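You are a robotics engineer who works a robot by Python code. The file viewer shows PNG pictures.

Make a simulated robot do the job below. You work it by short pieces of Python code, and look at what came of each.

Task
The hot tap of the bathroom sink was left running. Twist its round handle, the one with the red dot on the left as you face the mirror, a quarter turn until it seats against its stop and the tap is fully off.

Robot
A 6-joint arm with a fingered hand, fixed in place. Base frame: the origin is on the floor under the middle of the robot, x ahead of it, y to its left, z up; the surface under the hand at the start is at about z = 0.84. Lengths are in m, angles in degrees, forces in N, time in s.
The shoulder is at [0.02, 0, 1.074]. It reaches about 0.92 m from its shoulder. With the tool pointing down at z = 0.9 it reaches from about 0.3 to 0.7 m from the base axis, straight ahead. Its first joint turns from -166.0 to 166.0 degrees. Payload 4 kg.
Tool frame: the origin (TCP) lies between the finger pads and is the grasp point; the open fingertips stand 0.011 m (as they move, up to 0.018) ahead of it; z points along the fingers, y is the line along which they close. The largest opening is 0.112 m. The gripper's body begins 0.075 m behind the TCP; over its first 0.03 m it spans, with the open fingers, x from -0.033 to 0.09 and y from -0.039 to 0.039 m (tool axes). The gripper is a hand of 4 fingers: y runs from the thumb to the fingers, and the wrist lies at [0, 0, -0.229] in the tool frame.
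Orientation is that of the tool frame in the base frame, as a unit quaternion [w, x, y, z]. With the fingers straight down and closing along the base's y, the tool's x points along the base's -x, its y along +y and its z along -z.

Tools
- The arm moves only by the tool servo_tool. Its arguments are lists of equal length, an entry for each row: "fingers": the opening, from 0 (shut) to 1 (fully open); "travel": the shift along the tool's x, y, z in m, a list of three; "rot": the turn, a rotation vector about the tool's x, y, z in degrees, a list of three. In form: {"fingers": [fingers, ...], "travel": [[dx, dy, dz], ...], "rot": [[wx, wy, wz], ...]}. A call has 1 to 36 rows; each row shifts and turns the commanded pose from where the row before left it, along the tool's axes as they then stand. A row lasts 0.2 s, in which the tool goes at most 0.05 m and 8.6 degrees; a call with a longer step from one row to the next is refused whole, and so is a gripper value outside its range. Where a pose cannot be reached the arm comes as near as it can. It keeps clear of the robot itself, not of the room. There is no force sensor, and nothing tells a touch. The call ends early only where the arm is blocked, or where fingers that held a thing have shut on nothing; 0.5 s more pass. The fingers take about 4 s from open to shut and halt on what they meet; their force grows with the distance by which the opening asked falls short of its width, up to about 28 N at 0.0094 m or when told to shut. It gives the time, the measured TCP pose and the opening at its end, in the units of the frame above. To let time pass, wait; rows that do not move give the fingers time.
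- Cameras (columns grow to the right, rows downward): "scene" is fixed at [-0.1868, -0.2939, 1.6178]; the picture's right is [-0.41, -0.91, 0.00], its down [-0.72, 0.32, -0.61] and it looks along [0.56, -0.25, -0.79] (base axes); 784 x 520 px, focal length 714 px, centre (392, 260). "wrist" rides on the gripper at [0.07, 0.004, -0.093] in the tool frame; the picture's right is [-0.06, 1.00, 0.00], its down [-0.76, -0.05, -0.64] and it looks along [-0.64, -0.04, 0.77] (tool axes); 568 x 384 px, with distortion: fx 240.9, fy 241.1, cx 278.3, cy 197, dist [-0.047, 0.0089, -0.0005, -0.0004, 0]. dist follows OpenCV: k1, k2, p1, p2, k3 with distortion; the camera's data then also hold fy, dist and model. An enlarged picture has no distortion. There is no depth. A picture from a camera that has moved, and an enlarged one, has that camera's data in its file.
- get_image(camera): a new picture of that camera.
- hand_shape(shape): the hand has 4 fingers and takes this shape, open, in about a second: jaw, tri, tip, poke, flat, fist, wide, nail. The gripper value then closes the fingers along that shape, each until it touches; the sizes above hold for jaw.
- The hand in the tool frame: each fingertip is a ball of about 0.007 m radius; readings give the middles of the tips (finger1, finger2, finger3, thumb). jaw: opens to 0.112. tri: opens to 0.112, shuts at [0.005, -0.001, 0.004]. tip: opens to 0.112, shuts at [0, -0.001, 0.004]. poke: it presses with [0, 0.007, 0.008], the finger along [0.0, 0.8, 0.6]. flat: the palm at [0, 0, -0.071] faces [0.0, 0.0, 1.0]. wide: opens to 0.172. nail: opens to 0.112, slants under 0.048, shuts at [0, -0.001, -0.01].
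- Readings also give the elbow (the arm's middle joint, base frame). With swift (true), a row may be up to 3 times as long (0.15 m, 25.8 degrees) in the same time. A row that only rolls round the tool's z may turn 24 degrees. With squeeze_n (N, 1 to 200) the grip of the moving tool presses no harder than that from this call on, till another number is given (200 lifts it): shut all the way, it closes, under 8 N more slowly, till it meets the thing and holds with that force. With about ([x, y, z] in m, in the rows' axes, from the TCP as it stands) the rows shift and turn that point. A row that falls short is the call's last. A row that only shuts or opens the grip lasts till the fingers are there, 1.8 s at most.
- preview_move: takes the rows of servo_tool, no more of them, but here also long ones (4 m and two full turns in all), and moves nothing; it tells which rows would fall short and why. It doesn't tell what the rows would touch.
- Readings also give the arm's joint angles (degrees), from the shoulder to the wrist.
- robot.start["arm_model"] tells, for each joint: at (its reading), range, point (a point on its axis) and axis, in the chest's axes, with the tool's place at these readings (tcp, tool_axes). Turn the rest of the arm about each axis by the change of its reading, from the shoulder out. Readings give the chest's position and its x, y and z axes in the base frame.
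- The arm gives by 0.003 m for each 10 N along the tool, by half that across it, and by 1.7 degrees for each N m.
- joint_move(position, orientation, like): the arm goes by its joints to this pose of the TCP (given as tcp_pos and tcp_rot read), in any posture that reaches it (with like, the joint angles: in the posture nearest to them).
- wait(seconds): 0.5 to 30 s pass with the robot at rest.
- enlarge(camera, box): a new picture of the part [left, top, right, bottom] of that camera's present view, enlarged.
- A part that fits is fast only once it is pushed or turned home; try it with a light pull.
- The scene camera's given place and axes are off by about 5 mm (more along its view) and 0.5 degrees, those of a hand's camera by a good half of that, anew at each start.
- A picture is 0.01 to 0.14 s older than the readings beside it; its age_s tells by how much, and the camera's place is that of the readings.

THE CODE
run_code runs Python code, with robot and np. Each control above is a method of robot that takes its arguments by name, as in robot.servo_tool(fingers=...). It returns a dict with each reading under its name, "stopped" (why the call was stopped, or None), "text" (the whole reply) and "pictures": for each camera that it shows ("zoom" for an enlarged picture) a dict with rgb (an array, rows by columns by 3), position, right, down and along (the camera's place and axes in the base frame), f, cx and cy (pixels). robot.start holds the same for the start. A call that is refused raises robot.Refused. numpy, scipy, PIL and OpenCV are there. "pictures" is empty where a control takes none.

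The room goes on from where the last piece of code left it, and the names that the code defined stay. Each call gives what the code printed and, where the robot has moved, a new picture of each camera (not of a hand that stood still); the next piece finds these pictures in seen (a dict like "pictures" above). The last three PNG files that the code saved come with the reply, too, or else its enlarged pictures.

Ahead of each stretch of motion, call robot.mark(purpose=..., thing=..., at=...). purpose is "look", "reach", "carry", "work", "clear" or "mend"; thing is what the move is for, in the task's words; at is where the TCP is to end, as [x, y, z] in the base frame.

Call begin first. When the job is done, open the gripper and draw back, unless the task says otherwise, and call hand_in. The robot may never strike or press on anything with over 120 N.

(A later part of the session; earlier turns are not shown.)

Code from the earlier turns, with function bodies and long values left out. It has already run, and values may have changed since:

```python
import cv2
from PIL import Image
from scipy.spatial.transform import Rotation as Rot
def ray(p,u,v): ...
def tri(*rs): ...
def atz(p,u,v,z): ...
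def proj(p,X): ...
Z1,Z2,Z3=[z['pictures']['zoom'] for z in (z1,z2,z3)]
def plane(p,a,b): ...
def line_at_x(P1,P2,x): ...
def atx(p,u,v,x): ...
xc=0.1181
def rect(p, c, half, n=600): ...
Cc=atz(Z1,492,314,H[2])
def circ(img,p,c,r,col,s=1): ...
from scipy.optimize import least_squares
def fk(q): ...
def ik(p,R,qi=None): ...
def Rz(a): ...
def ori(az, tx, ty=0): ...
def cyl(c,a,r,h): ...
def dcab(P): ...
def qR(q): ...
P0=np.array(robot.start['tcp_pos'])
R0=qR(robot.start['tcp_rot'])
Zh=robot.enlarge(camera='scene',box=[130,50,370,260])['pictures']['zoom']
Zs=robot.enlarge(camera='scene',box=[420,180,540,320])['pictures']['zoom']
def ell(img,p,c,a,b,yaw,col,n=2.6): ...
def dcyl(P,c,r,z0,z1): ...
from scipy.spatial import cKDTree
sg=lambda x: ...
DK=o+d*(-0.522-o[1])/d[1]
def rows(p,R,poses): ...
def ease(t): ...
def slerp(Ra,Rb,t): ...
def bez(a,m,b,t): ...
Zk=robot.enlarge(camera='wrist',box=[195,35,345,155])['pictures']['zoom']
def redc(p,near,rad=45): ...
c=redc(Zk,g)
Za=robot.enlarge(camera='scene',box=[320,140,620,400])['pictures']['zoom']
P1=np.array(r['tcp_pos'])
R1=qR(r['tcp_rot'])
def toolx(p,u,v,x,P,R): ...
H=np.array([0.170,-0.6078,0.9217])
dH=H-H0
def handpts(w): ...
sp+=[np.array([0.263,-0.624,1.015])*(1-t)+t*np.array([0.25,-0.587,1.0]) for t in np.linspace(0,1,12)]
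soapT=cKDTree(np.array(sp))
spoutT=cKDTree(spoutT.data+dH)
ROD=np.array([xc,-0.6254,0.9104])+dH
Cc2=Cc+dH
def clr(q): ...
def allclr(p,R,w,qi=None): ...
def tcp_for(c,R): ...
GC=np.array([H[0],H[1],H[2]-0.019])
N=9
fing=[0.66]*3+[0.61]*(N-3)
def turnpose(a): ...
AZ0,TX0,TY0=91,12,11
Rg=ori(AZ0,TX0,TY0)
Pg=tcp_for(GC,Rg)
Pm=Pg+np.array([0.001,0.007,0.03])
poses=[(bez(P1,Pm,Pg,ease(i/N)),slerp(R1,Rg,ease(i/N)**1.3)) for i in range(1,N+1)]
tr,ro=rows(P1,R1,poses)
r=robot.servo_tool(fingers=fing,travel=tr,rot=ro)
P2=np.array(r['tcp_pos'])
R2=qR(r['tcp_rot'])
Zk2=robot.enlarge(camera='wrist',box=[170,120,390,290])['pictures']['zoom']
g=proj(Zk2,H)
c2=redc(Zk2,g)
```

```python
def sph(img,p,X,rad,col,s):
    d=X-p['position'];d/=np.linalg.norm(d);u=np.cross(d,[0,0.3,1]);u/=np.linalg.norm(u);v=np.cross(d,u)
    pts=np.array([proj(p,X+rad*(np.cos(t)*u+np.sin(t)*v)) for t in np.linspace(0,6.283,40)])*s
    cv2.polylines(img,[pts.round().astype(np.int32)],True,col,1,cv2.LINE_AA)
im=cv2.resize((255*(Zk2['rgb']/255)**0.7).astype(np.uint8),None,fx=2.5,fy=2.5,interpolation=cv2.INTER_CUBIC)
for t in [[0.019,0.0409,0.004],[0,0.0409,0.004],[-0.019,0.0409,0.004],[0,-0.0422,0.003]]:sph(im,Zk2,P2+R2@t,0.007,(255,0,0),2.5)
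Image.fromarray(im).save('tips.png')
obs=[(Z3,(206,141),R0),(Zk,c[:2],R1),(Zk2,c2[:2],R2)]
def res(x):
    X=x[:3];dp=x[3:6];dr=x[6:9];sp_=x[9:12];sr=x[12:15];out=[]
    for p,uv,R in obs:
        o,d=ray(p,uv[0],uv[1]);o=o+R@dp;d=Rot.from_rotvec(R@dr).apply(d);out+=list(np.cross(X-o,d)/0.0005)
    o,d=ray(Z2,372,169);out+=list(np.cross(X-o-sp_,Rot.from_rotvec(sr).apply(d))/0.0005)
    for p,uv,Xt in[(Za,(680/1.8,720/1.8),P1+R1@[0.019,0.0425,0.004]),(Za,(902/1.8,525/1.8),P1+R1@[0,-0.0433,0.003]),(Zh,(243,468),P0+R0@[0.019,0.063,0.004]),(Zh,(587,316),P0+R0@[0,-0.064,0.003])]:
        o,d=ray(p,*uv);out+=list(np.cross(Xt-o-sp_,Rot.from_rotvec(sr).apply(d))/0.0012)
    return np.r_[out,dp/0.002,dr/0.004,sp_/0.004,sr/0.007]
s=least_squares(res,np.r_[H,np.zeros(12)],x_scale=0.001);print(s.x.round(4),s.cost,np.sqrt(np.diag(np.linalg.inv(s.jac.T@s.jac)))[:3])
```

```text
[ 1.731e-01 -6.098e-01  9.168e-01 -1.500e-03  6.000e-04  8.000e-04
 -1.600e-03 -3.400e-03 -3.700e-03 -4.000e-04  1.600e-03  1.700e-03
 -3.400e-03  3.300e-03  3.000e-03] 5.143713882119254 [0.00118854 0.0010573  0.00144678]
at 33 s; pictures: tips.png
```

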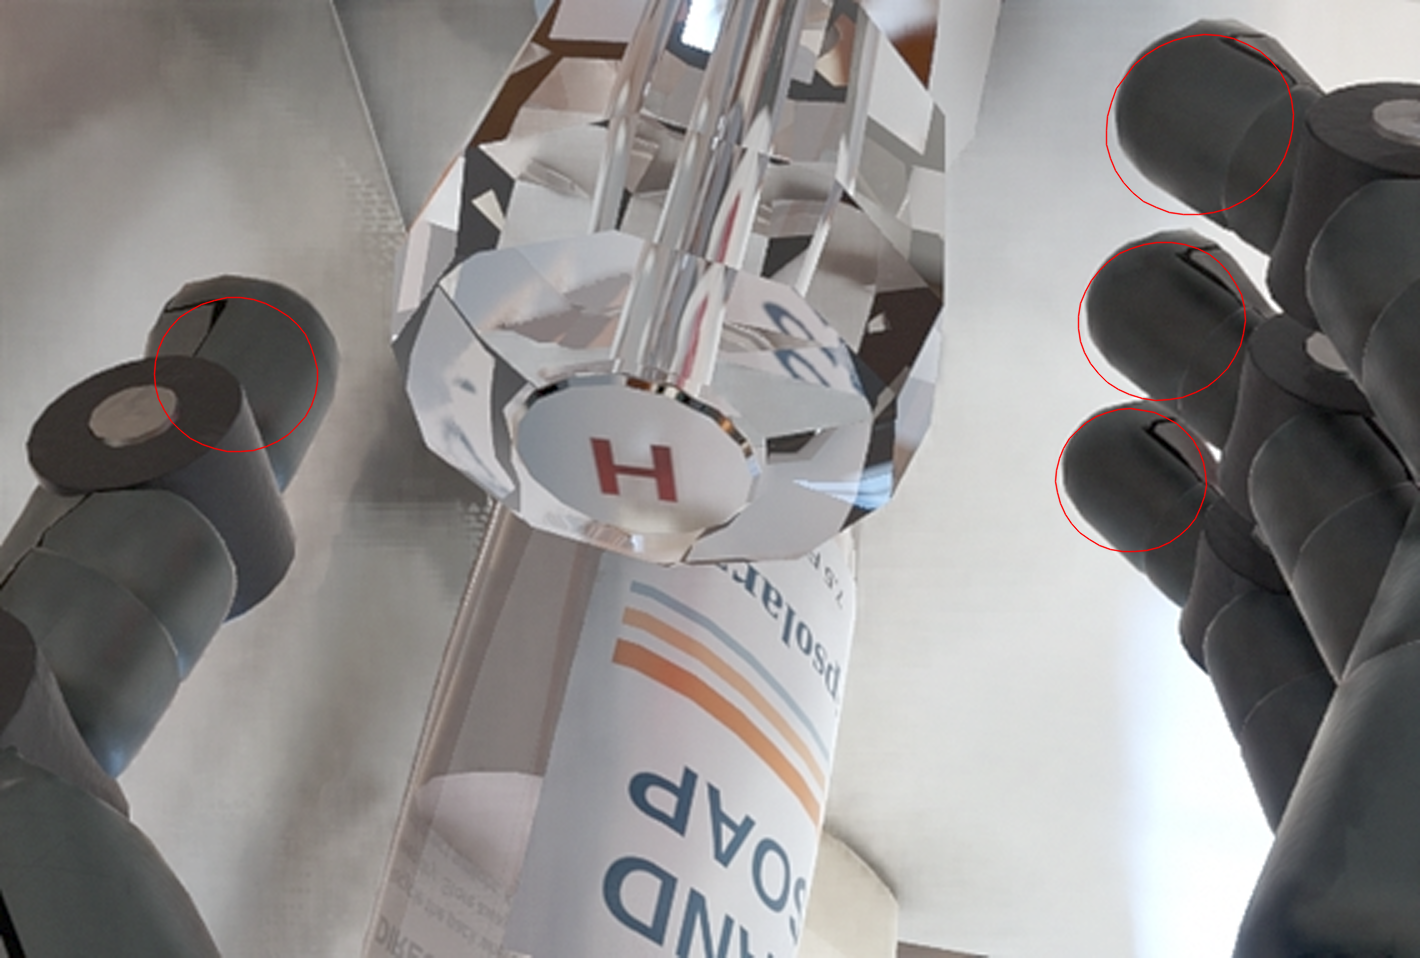

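```python
tipsT=[[0.019,0.0409,0.004],[0,0.0409,0.004],[-0.019,0.0409,0.004],[0,-0.0422,0.003]]
tipuv=[proj(Zk2,P2+R2@t)+np.array(o_)/2.5 for t,o_ in zip(tipsT,[(9,-12),(8,-10),(7,-7),(11,-11)])]
def res2(x):
    out=list(res(x));dp=x[3:6];dr=x[6:9]
    for t,uv in zip(tipsT,tipuv):
        o,d=ray(Zk2,*uv);out+=list(np.cross(P2+R2@t-o-R2@dp,Rot.from_rotvec(R2@dr).apply(d))/0.0007)
    return np.array(out)
s=least_squares(res2,np.r_[H,np.zeros(12)],x_scale=0.001);print(s.x.round(4),s.cost,np.sqrt(np.diag(np.linalg.inv(s.jac.T@s.jac)))[:3])
ims=[]
for p,uv in((Z2,(372,169)),(Z3,(206,141)),(Zk,c[:2]),(Zk2,c2[:2])):
    im=rect(p,atz(p,*uv,0.917),0.015,380);cv2.circle(im,(190,190),int(0.0105/0.015*190),(255,0,0),1,cv2.LINE_AA);ims.append(im)
Image.fromarray(np.hstack(ims)).save('caps.png')
```

```text
[ 1.725e-01 -6.111e-01  9.174e-01 -7.000e-04 -1.000e-03  3.000e-04
 -2.000e-03 -4.000e-03 -3.600e-03 -5.000e-04  2.800e-03  2.300e-03
 -5.900e-03  4.000e-03  2.600e-03] 7.465408362595231 [0.00103823 0.00066441 0.00106208]
at 33 s; pictures: caps.png
```

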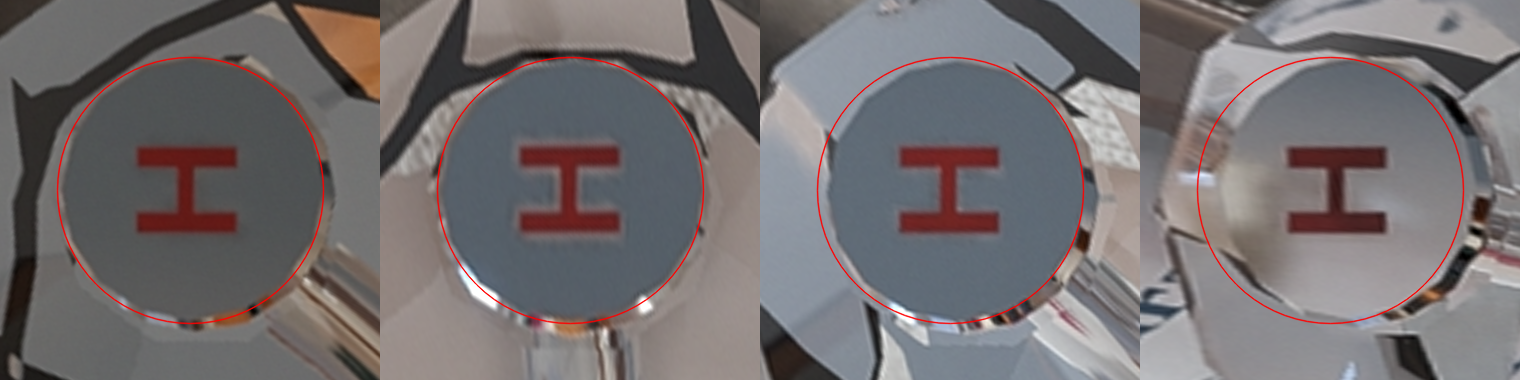

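```python
Hn=np.array([0.172,-0.611,0.9172]);dd=Hn-H;H=Hn
spoutT=cKDTree(spoutT.data+dd);ROD=ROD+dd;Cc2=Cc2+dd;soapT=cKDTree(soapT.data+dd*0.7)
GC=np.array([H[0],H[1],H[2]-0.019])
Pg=tcp_for(GC,Rg);print(allclr(Pg,Rg,0.06)[0])
poses=[(P2+(Pg-P2)*0.6,Rg),(Pg,Rg),(Pg,Rg),(Pg,Rg)]
tr,ro=rows(P2,R2,poses)
robot.mark(purpose='reach',thing='hot tap handle',at=Pg.tolist())
r=robot.servo_tool(fingers=[0.58,0.54,0,0],travel=tr,rot=ro,squeeze_n=16);print(r['text'])
P3=np.array(r['tcp_pos']);R3=qR(r['tcp_rot']);print(Pg,P3,np.degrees(Rot.from_matrix(Rg.T@R3).as_rotvec()))
def tipinfo(r):
    P=np.array(r['tcp_pos']);R=qR(r['tcp_rot'])
    for t in r['fingertips']:
        X=P+R@t-H;print('  r %.4f az %.1f dz %.4f'%(np.hypot(X[0],X[1]),np.degrees(np.arctan2(X[1],X[0])),X[2]))
tipinfo(r)
Zk3=robot.enlarge(camera='wrist',box=[170,120,390,290])['pictures']['zoom']
```

```text
{'cab': 21, 'soap': 57, 'spout': 7, 'rod': 38, 'cold': 44, 'wall': 8, 'hot': 5}
clock: 36.9
tcp_pos: [0.1702, -0.6106, 0.9034]
tcp_rot: [0.094, -0.009, 0.99, -0.106]
width: 0.0383
shape: jaw
fingertips: [[0.0188, 0.0192, 0.0046], [0.0, 0.0283, 0.0044], [-0.0198, 0.0207, 0.0048], [0.0001, -0.0309, 0.0031]]
joint angles: [80.6, 50.4, 0.0, 81.2, -10.6, 34.2, -164.5]
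elbow: [0.0744, -0.3208, 1.2923]
joints allow a turn about the tool's z of: [330.0, 0.0]
chest position: [0.0005, 0.0002, 1.0747]
chest axes: [[1.0, 0.0, 0.0], [0.0, 1.0, -0.0001], [0.0, 0.0001, 1.0]]
[ 0.17122804 -0.61018682  0.90203964] [ 0.1702 -0.6106  0.9034] [ 0.27238417  0.29174803 -0.09879568]
  r 0.0261 az 137.9 dz -0.0257
  r 0.0272 az 91.9 dz -0.0240
  r 0.0276 az 47.6 dz -0.0191
  r 0.0305 az -92.6 dz -0.0103
at 37 s; pictures: scene, wrist, 025_zoom.png
```

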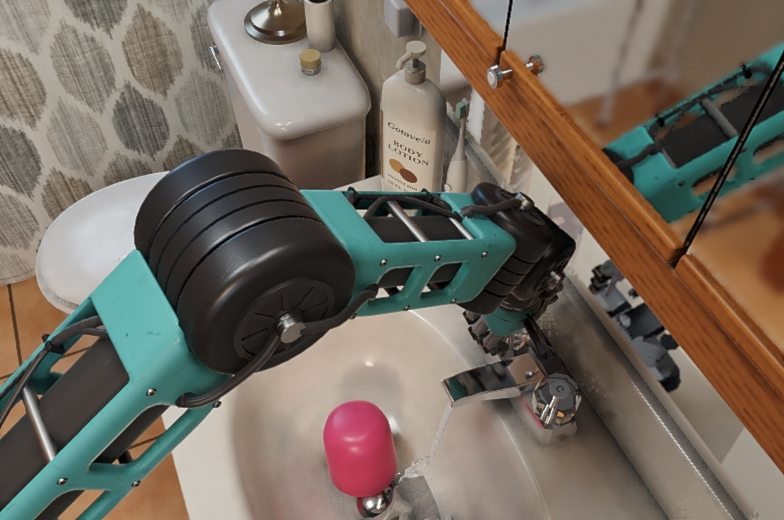

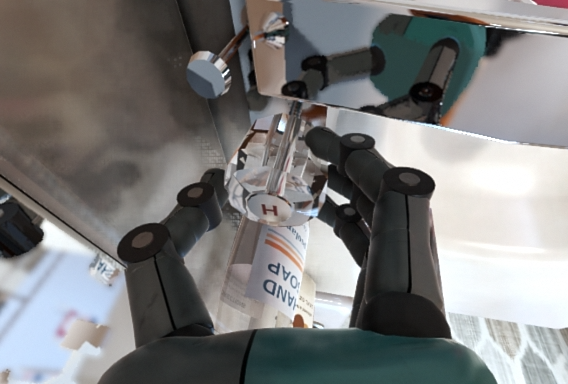

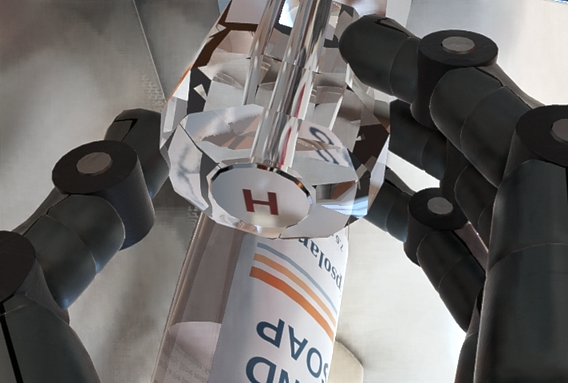

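```python
robot.mark(purpose='work',thing='hot tap handle',at=turnpose(94)[0].tolist())
poses=[turnpose(a) for a in (3,8,14,20,26,30)]
tr,ro=rows(Pg,Rg,poses)
r=robot.servo_tool(fingers=[0]*len(tr),travel=tr,rot=ro);print(r['text']);tipinfo(r)
Pc,Rc=poses[-1]
def check(r,tag):
    P=np.array(r['tcp_pos']);R=qR(r['tcp_rot']);print('err',(P-Pc).round(4),np.degrees(Rot.from_matrix(Rc.T@R).as_rotvec()).round(2))
    Z=robot.enlarge(camera='wrist',box=[210,160,340,255])['pictures']['zoom']
    Zst=robot.enlarge(camera='scene',box=[380,330,600,510])['pictures']['zoom']
    Image.fromarray(np.hstack([rect(Z,H,0.025,520),Zst['rgb']])).save(tag+'.png');return Z
Zt1=check(r,'t1')
```

```text
clock: 39.1
tcp_pos: [0.1699, -0.6102, 0.9032]
tcp_rot: [0.082, 0.245, 0.96, -0.106]
width: 0.0379
shape: jaw
fingertips: [[0.0188, 0.0192, 0.0046], [0.0, 0.0283, 0.0044], [-0.0196, 0.0217, 0.0048], [0.0001, -0.0309, 0.0031]]
joint angles: [77.5, 49.5, 0.0, 82.6, -3.2, 32.7, -136.7]
elbow: [0.0898, -0.313, 1.2949]
joints allow a turn about the tool's z of: [300.0, -30.0]
chest position: [0.0005, 0.0002, 1.0747]
chest axes: [[1.0, 0.0, 0.0], [0.0, 1.0, -0.0001], [0.0, 0.0001, 1.0]]
  r 0.0261 az 109.1 dz -0.0255
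  r 0.0269 az 63.1 dz -0.0229
  r 0.0276 az 19.8 dz -0.0181
  r 0.0314 az -122.7 dz -0.0120
err [-0.0017 -0.0001  0.0011] [ 0.73 -0.21 -0.43]
at 40 s; pictures: scene, wrist, t1.png
```

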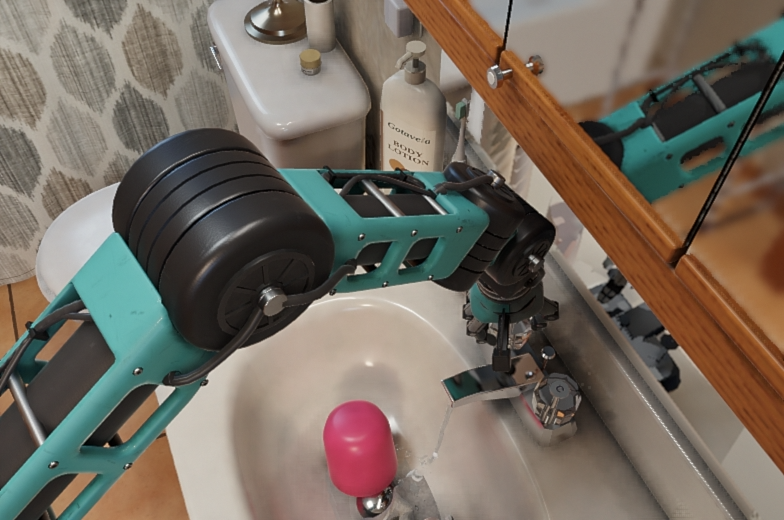

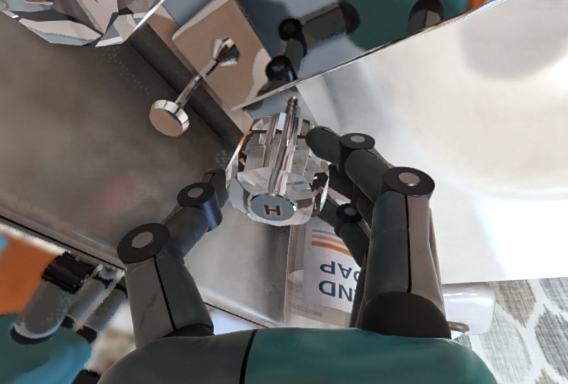

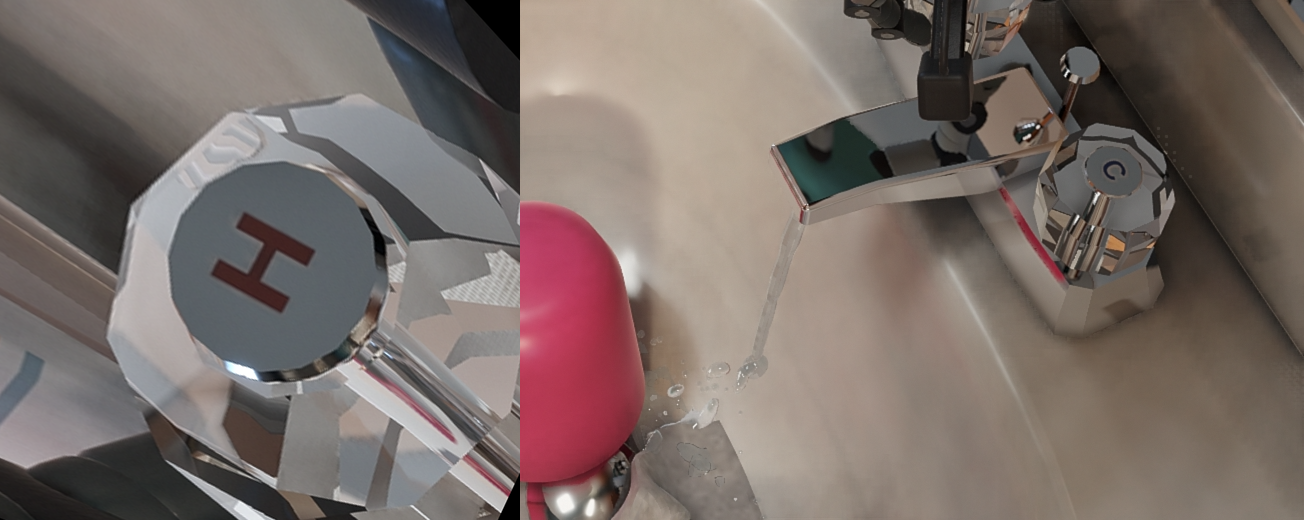

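```python
poses=[turnpose(a) for a in (34,41,48,55,62,69,76,82,87,91,93.5,95)]
tr,ro=rows(Pc,Rc,poses)
robot.mark(purpose='work',thing='hot tap handle',at=poses[-1][0].tolist())
r=robot.servo_tool(fingers=[0]*len(tr),travel=tr,rot=ro);print(r['text']);tipinfo(r)
Pc,Rc=poses[-1]
Zt2=check(r,'t2')
```

```text
clock: 42.8
tcp_pos: [0.1719, -0.6106, 0.9011]
tcp_rot: [0.066, 0.724, 0.679, -0.102]
width: 0.0381
shape: jaw
fingertips: [[0.0194, 0.0176, 0.0048], [0.0003, 0.0292, 0.005], [-0.0193, 0.0232, 0.0046], [-0.0001, -0.0308, 0.0017]]
joint angles: [72.2, 51.2, 0.0, 79.0, 9.2, 37.4, -74.8]
elbow: [0.1218, -0.3091, 1.2866]
joints allow a turn about the tool's z of: [240.0, -90.0]
chest position: [0.0007, 0.0001, 1.0747]
chest axes: [[1.0, 0.0, -0.0002], [0.0, 1.0, 0.0], [0.0002, 0.0, 1.0]]
  r 0.0249 az 42.7 dz -0.0261
  r 0.0288 az -5.0 dz -0.0223
  r 0.0302 az -44.1 dz -0.0170
  r 0.0310 az 176.2 dz -0.0164
err [-0.0003 -0.0006 -0.001 ] [ 0.4   0.25 -0.38]
at 43 s; pictures: scene, wrist, t2.png
```

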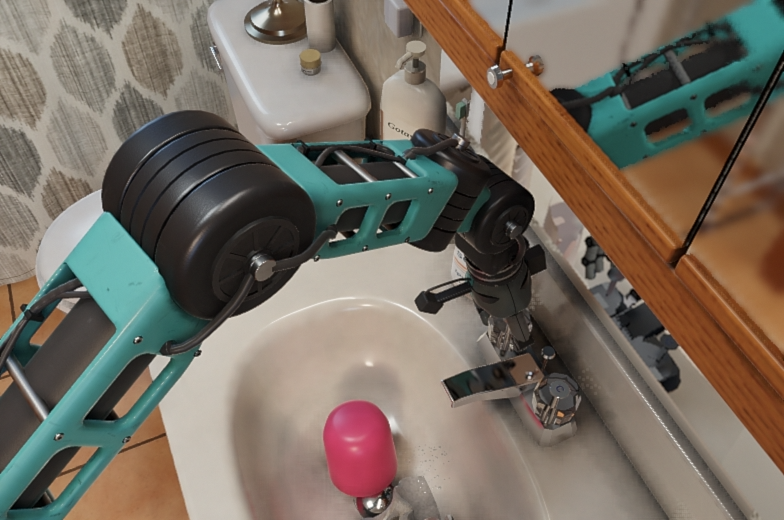

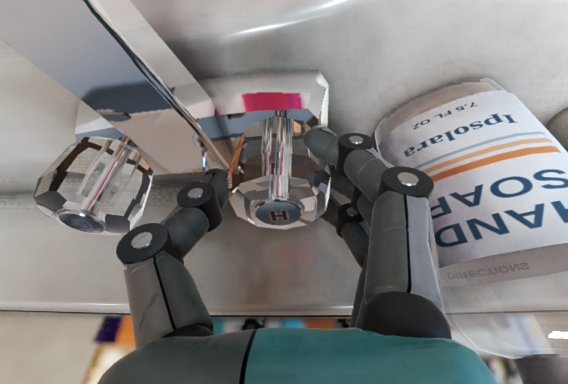

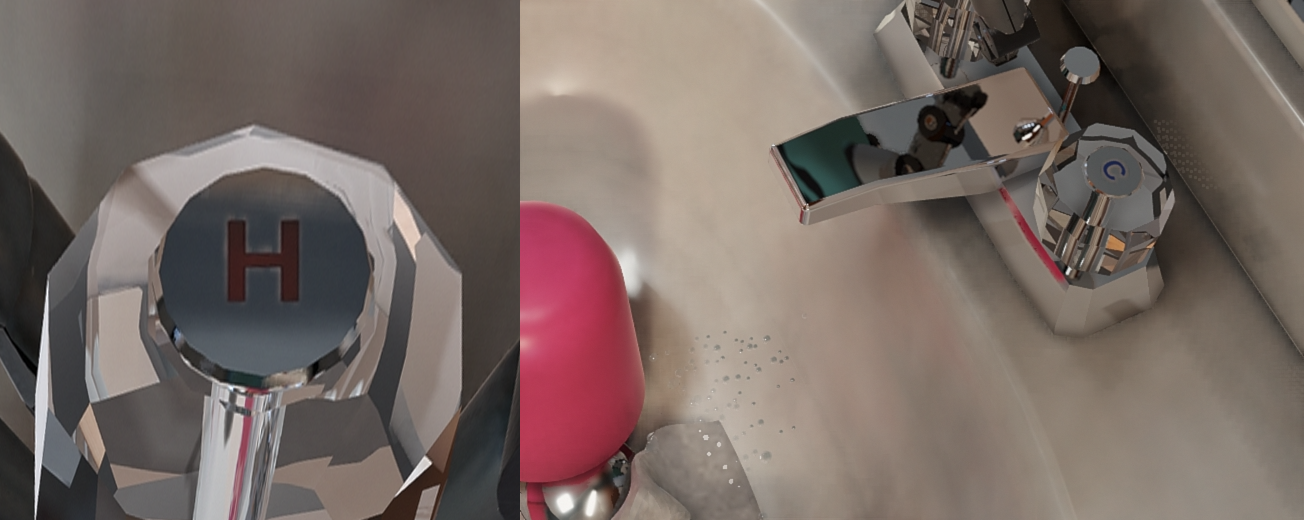

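```python
def hang(p):
    g=proj(p,H);im=rect(p,H,0.012,600).astype(float)
    m=((im[...,0]>1.45*im[...,1])&(im[...,0]>1.35*im[...,2])).astype(np.uint8)
    n,l,st,ce=cv2.connectedComponentsWithStats(m);k=1+np.argmax(st[1:,4])
    pts=np.argwhere(l==k)[:,::-1].astype(float);pts-=pts.mean(0)
    best=[]
    for a in np.arange(-10,100,0.1):
        v=-pts[:,0]*np.sin(np.radians(a))+pts[:,1]*np.cos(np.radians(a))
        h=np.histogram(v+np.random.uniform(-.5,.5,len(v)),bins=np.arange(-200,200,0.5))[0].astype(float);h=cv2.GaussianBlur(h[None],(0,0),4)[0];best.append((float((h**2).sum()),a))
    return round(max(best)[1],1)
print([hang(p) for p in (Zk,Zk2,Zk3,Zt1,Zt2)])
P4=np.array(r['tcp_pos']);R4=qR(r['tcp_rot'])
Pe=np.array([0.185,-0.42,1.06]);Re=ori(0,2,20)
def bez3(a,b,c_,d,t):return (1-t)**3*a+3*t*(1-t)**2*b+3*t*t*(1-t)*c_+t**3*d
M=14
out=[(bez3(Pc,Pc+[-0.002,0.045,0.045],Pe-[0.012,0.06,0.06],Pe,ease(i/M)),slerp(Rc,Re,ease(min(1,i/6)))) for i in range(1,M+1)]
for p,R in [(Pc,Rc)]+out:
    d,q,e=allclr(p,R,0.058);_,_,pts,axs=fk(q)
    dk=np.linalg.norm(np.vstack([cyl(pts[4],axs[4],0.042,0.045),cyl(pts[5],axs[5],0.04,0.045)])-DK,axis=1).min()
    print(p.round(3),q.round(0),d,round(dk*1000))
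```

```text
[np.float64(0.1), np.float64(0.1), np.float64(-0.0), np.float64(28.5), np.float64(90.1)]
[ 0.172 -0.61   0.902] [ 72.  51.   0.  79.   9.  37. -74.] {'cab': 32, 'soap': 5, 'spout': 10, 'rod': 13, 'cold': 28, 'wall': 29, 'hot': 5} 76
[ 0.172 -0.608  0.904] [ 72.  50.   0.  80.   9.  36. -75.] {'cab': 33, 'soap': 6, 'spout': 12, 'rod': 14, 'cold': 29, 'wall': 31, 'hot': 5} 74
[ 0.172 -0.602  0.91 ] [ 72.  49.   0.  83.   9.  34. -75.] {'cab': 37, 'soap': 9, 'spout': 16, 'rod': 19, 'cold': 31, 'wall': 37, 'hot': 5} 72
[ 0.172 -0.593  0.918] [ 72.  46.   0.  87.   9.  31. -75.] {'cab': 43, 'soap': 16, 'spout': 23, 'rod': 30, 'cold': 35, 'wall': 48, 'hot': 6} 71
[ 0.172 -0.579  0.93 ] [ 71.  43.   0.  92.   9.  28. -76.] {'cab': 46, 'soap': 26, 'spout': 31, 'rod': 46, 'cold': 42, 'wall': 62, 'hot': 16} 71
[ 0.172 -0.562  0.943] [ 70.  40.   0.  97.   9.  26. -75.] {'cab': 53, 'soap': 29, 'spout': 41, 'rod': 67, 'cold': 54, 'wall': 79, 'hot': 32} 74
[ 0.172 -0.542  0.959] [ 69.  36.   0. 101.  10.  25. -75.] {'cab': 61, 'soap': 41, 'spout': 51, 'rod': 92, 'cold': 73, 'wall': 99, 'hot': 54} 79
[ 0.173 -0.521  0.975] [ 68.  32.   0. 105.  10.  25. -74.] {'cab': 69, 'soap': 56, 'spout': 62, 'rod': 119, 'cold': 96, 'wall': 121, 'hot': 79} 87
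[ 0.175 -0.499  0.992] [ 67.  28.   0. 108.  10.  25. -73.] {'cab': 84, 'soap': 75, 'spout': 76, 'rod': 147, 'cold': 121, 'wall': 143, 'hot': 105} 90
[ 0.177 -0.477  1.009] [ 66.  24.   0. 111.  11.  26. -72.] {'cab': 102, 'soap': 94, 'spout': 95, 'rod': 174, 'cold': 147, 'wall': 164, 'hot': 132} 95
[ 0.179 -0.458  1.025] [ 64.  21.   0. 113.  12.  28. -71.] {'cab': 120, 'soap': 114, 'spout': 115, 'rod': 199, 'cold': 171, 'wall': 183, 'hot': 156} 104
[ 0.181 -0.442  1.039] [ 63.  18.   0. 115.  12.  29. -70.] {'cab': 135, 'soap': 132, 'spout': 134, 'rod': 220, 'cold': 191, 'wall': 199, 'hot': 177} 114
[ 0.183 -0.43   1.05 ] [ 62.  16.   0. 116.  13.  30. -70.] {'cab': 147, 'soap': 146, 'spout': 149, 'rod': 236, 'cold': 208, 'wall': 211, 'hot': 193} 122
[ 0.184 -0.423  1.057] [ 61.  15.   0. 116.  13.  31. -70.] {'cab': 155, 'soap': 156, 'spout': 159, 'rod': 247, 'cold': 218, 'wall': 219, 'hot': 204} 128
[ 0.185 -0.42   1.06 ] [ 61.  14.   0. 117.  13.  32. -69.] {'cab': 157, 'soap': 159, 'spout': 163, 'rod': 250, 'cold': 222, 'wall': 222, 'hot': 208} 131
at 43 s; pictures: none, as the robot has not moved
```

```python
robot.mark(purpose='clear',thing='hot tap handle',at=Pe.tolist())
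r=robot.servo_tool(fingers=[0.53],travel=[[0,0,0]],rot=[[0,0,0]]);print(r['text']);tipinfo(r)
ft=np.array(r['fingertips'])
if r['stopped'] is None and abs(ft[:,1]).min()>0.0335:
    tr,ro=rows(Pc,Rc,out)
    f=[0.53]*6+list(np.linspace(0.6,1,M-6))
    r=robot.servo_tool(fingers=[float(k) for k in f],travel=tr,rot=ro);print(r['text'])
    Pc,Rc=out[-1]
```

```text
clock: 45.4
tcp_pos: [0.171, -0.6104, 0.9028]
tcp_rot: [0.069, 0.725, 0.677, -0.101]
width: 0.0599
shape: jaw
fingertips: [[0.0186, 0.0374, 0.0049], [0.0003, 0.0363, 0.0036], [-0.0181, 0.036, 0.0037], [0.0001, -0.0386, 0.0032]]
joint angles: [72.4, 51.0, 0.0, 79.0, 8.9, 37.3, -74.7]
elbow: [0.1171, -0.3094, 1.2923]
joints allow a turn about the tool's z of: [240.0, -90.0]
chest position: [0.0005, 0.0001, 1.0747]
chest axes: [[1.0, 0.0, 0.0], [0.0, 1.0, 0.0], [0.0, 0.0, 1.0]]
  r 0.0400 az 21.6 dz -0.0250
  r 0.0351 az -4.3 dz -0.0193
  r 0.0393 az -31.3 dz -0.0150
  r 0.0397 az 176.0 dz -0.0161
clock: 48.9
tcp_pos: [0.1834, -0.4198, 1.0611]
tcp_rot: [0.11, 0.697, 0.695, -0.135]
width: 0.0957
shape: jaw
fingertips: [[0.0186, 0.0565, 0.0042], [0.0001, 0.0578, 0.0049], [-0.0193, 0.0574, 0.0051], [-0.0005, -0.0579, 0.0031]]
joint angles: [60.5, 14.0, 0.0, 116.6, 13.7, 32.1, -69.4]
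elbow: [0.0839, -0.1119, 1.4421]
joints allow a turn about the tool's z of: [240.0, -100.0]
chest position: [0.0005, 0.0002, 1.0747]
chest axes: [[1.0, 0.0, 0.0], [0.0, 1.0, 0.0], [0.0, 0.0, 1.0]]
at 49 s; pictures: scene, wrist
```

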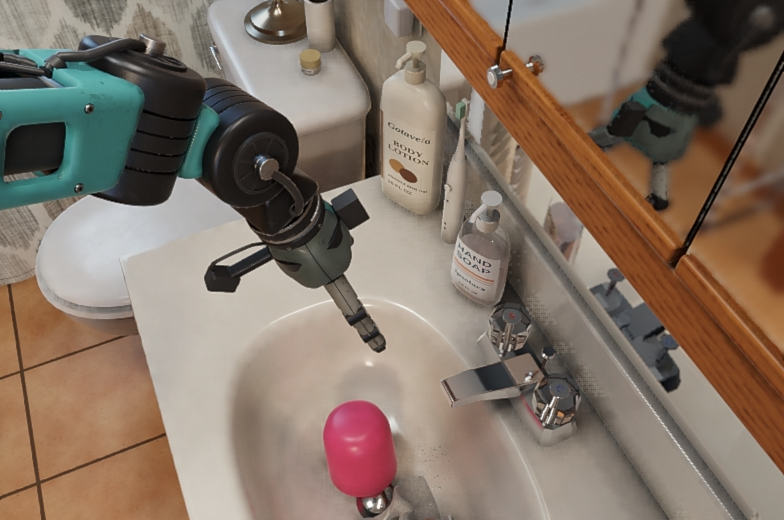

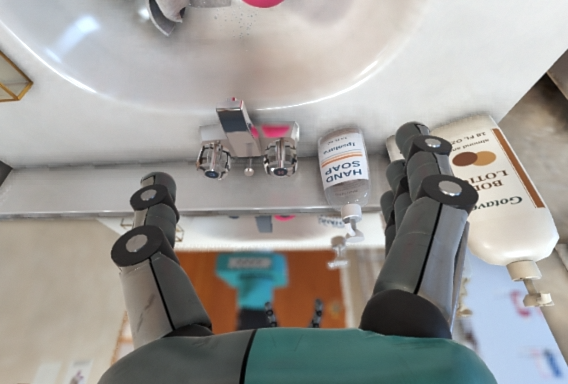

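```python
E1=robot.enlarge(camera='scene',box=[430,280,620,460])['pictures']['zoom']
E2=robot.enlarge(camera='scene',box=[470,290,560,370])['pictures']['zoom']
E3=robot.enlarge(camera='scene',box=[420,180,540,320])['pictures']['zoom']
print(hang(Z2),hang(E2))
Image.fromarray(np.hstack([Z1['rgb'],E1['rgb']])).save('e1.png')
Image.fromarray(np.hstack([Zs['rgb'],E3['rgb']])).save('e3.png')
```

```text
0.2 90.2
at 51 s; pictures: e1.png, e3.png
```

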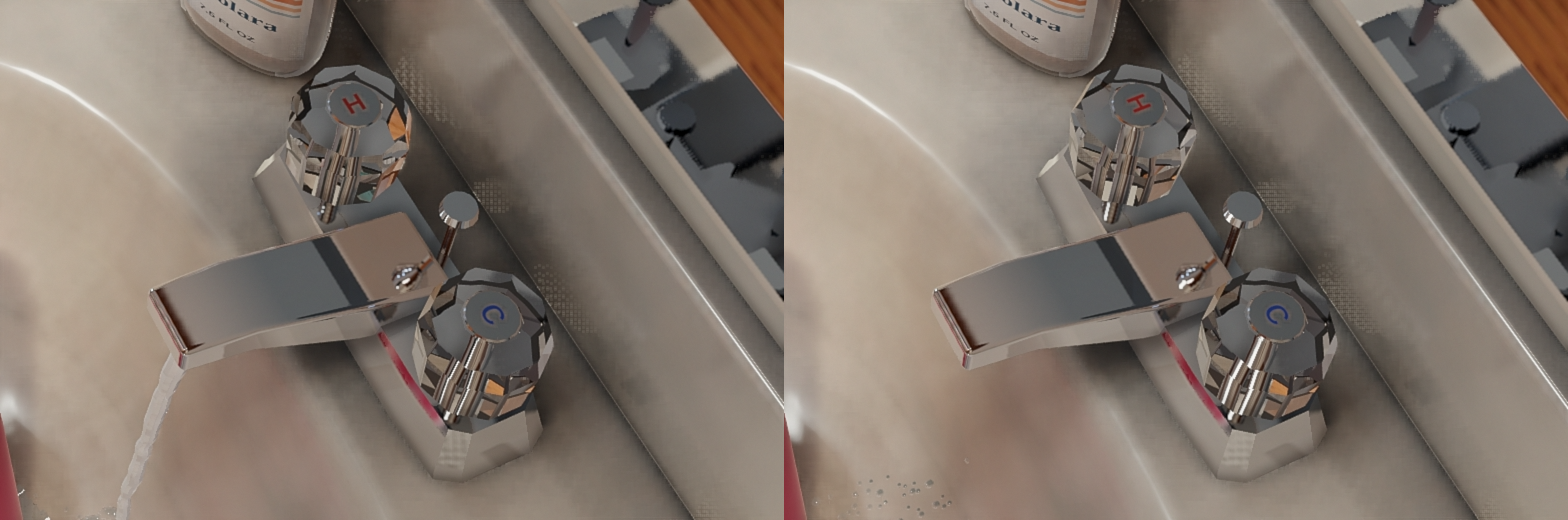

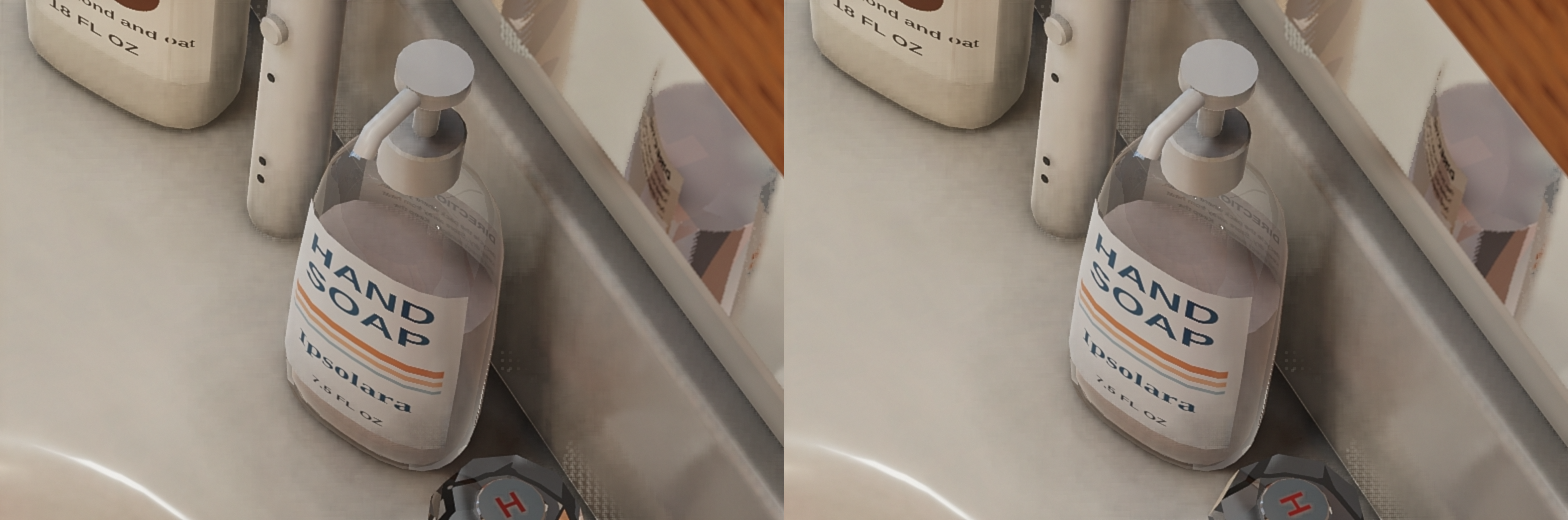

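Request:
hand_in()

```text
Handed in.
```

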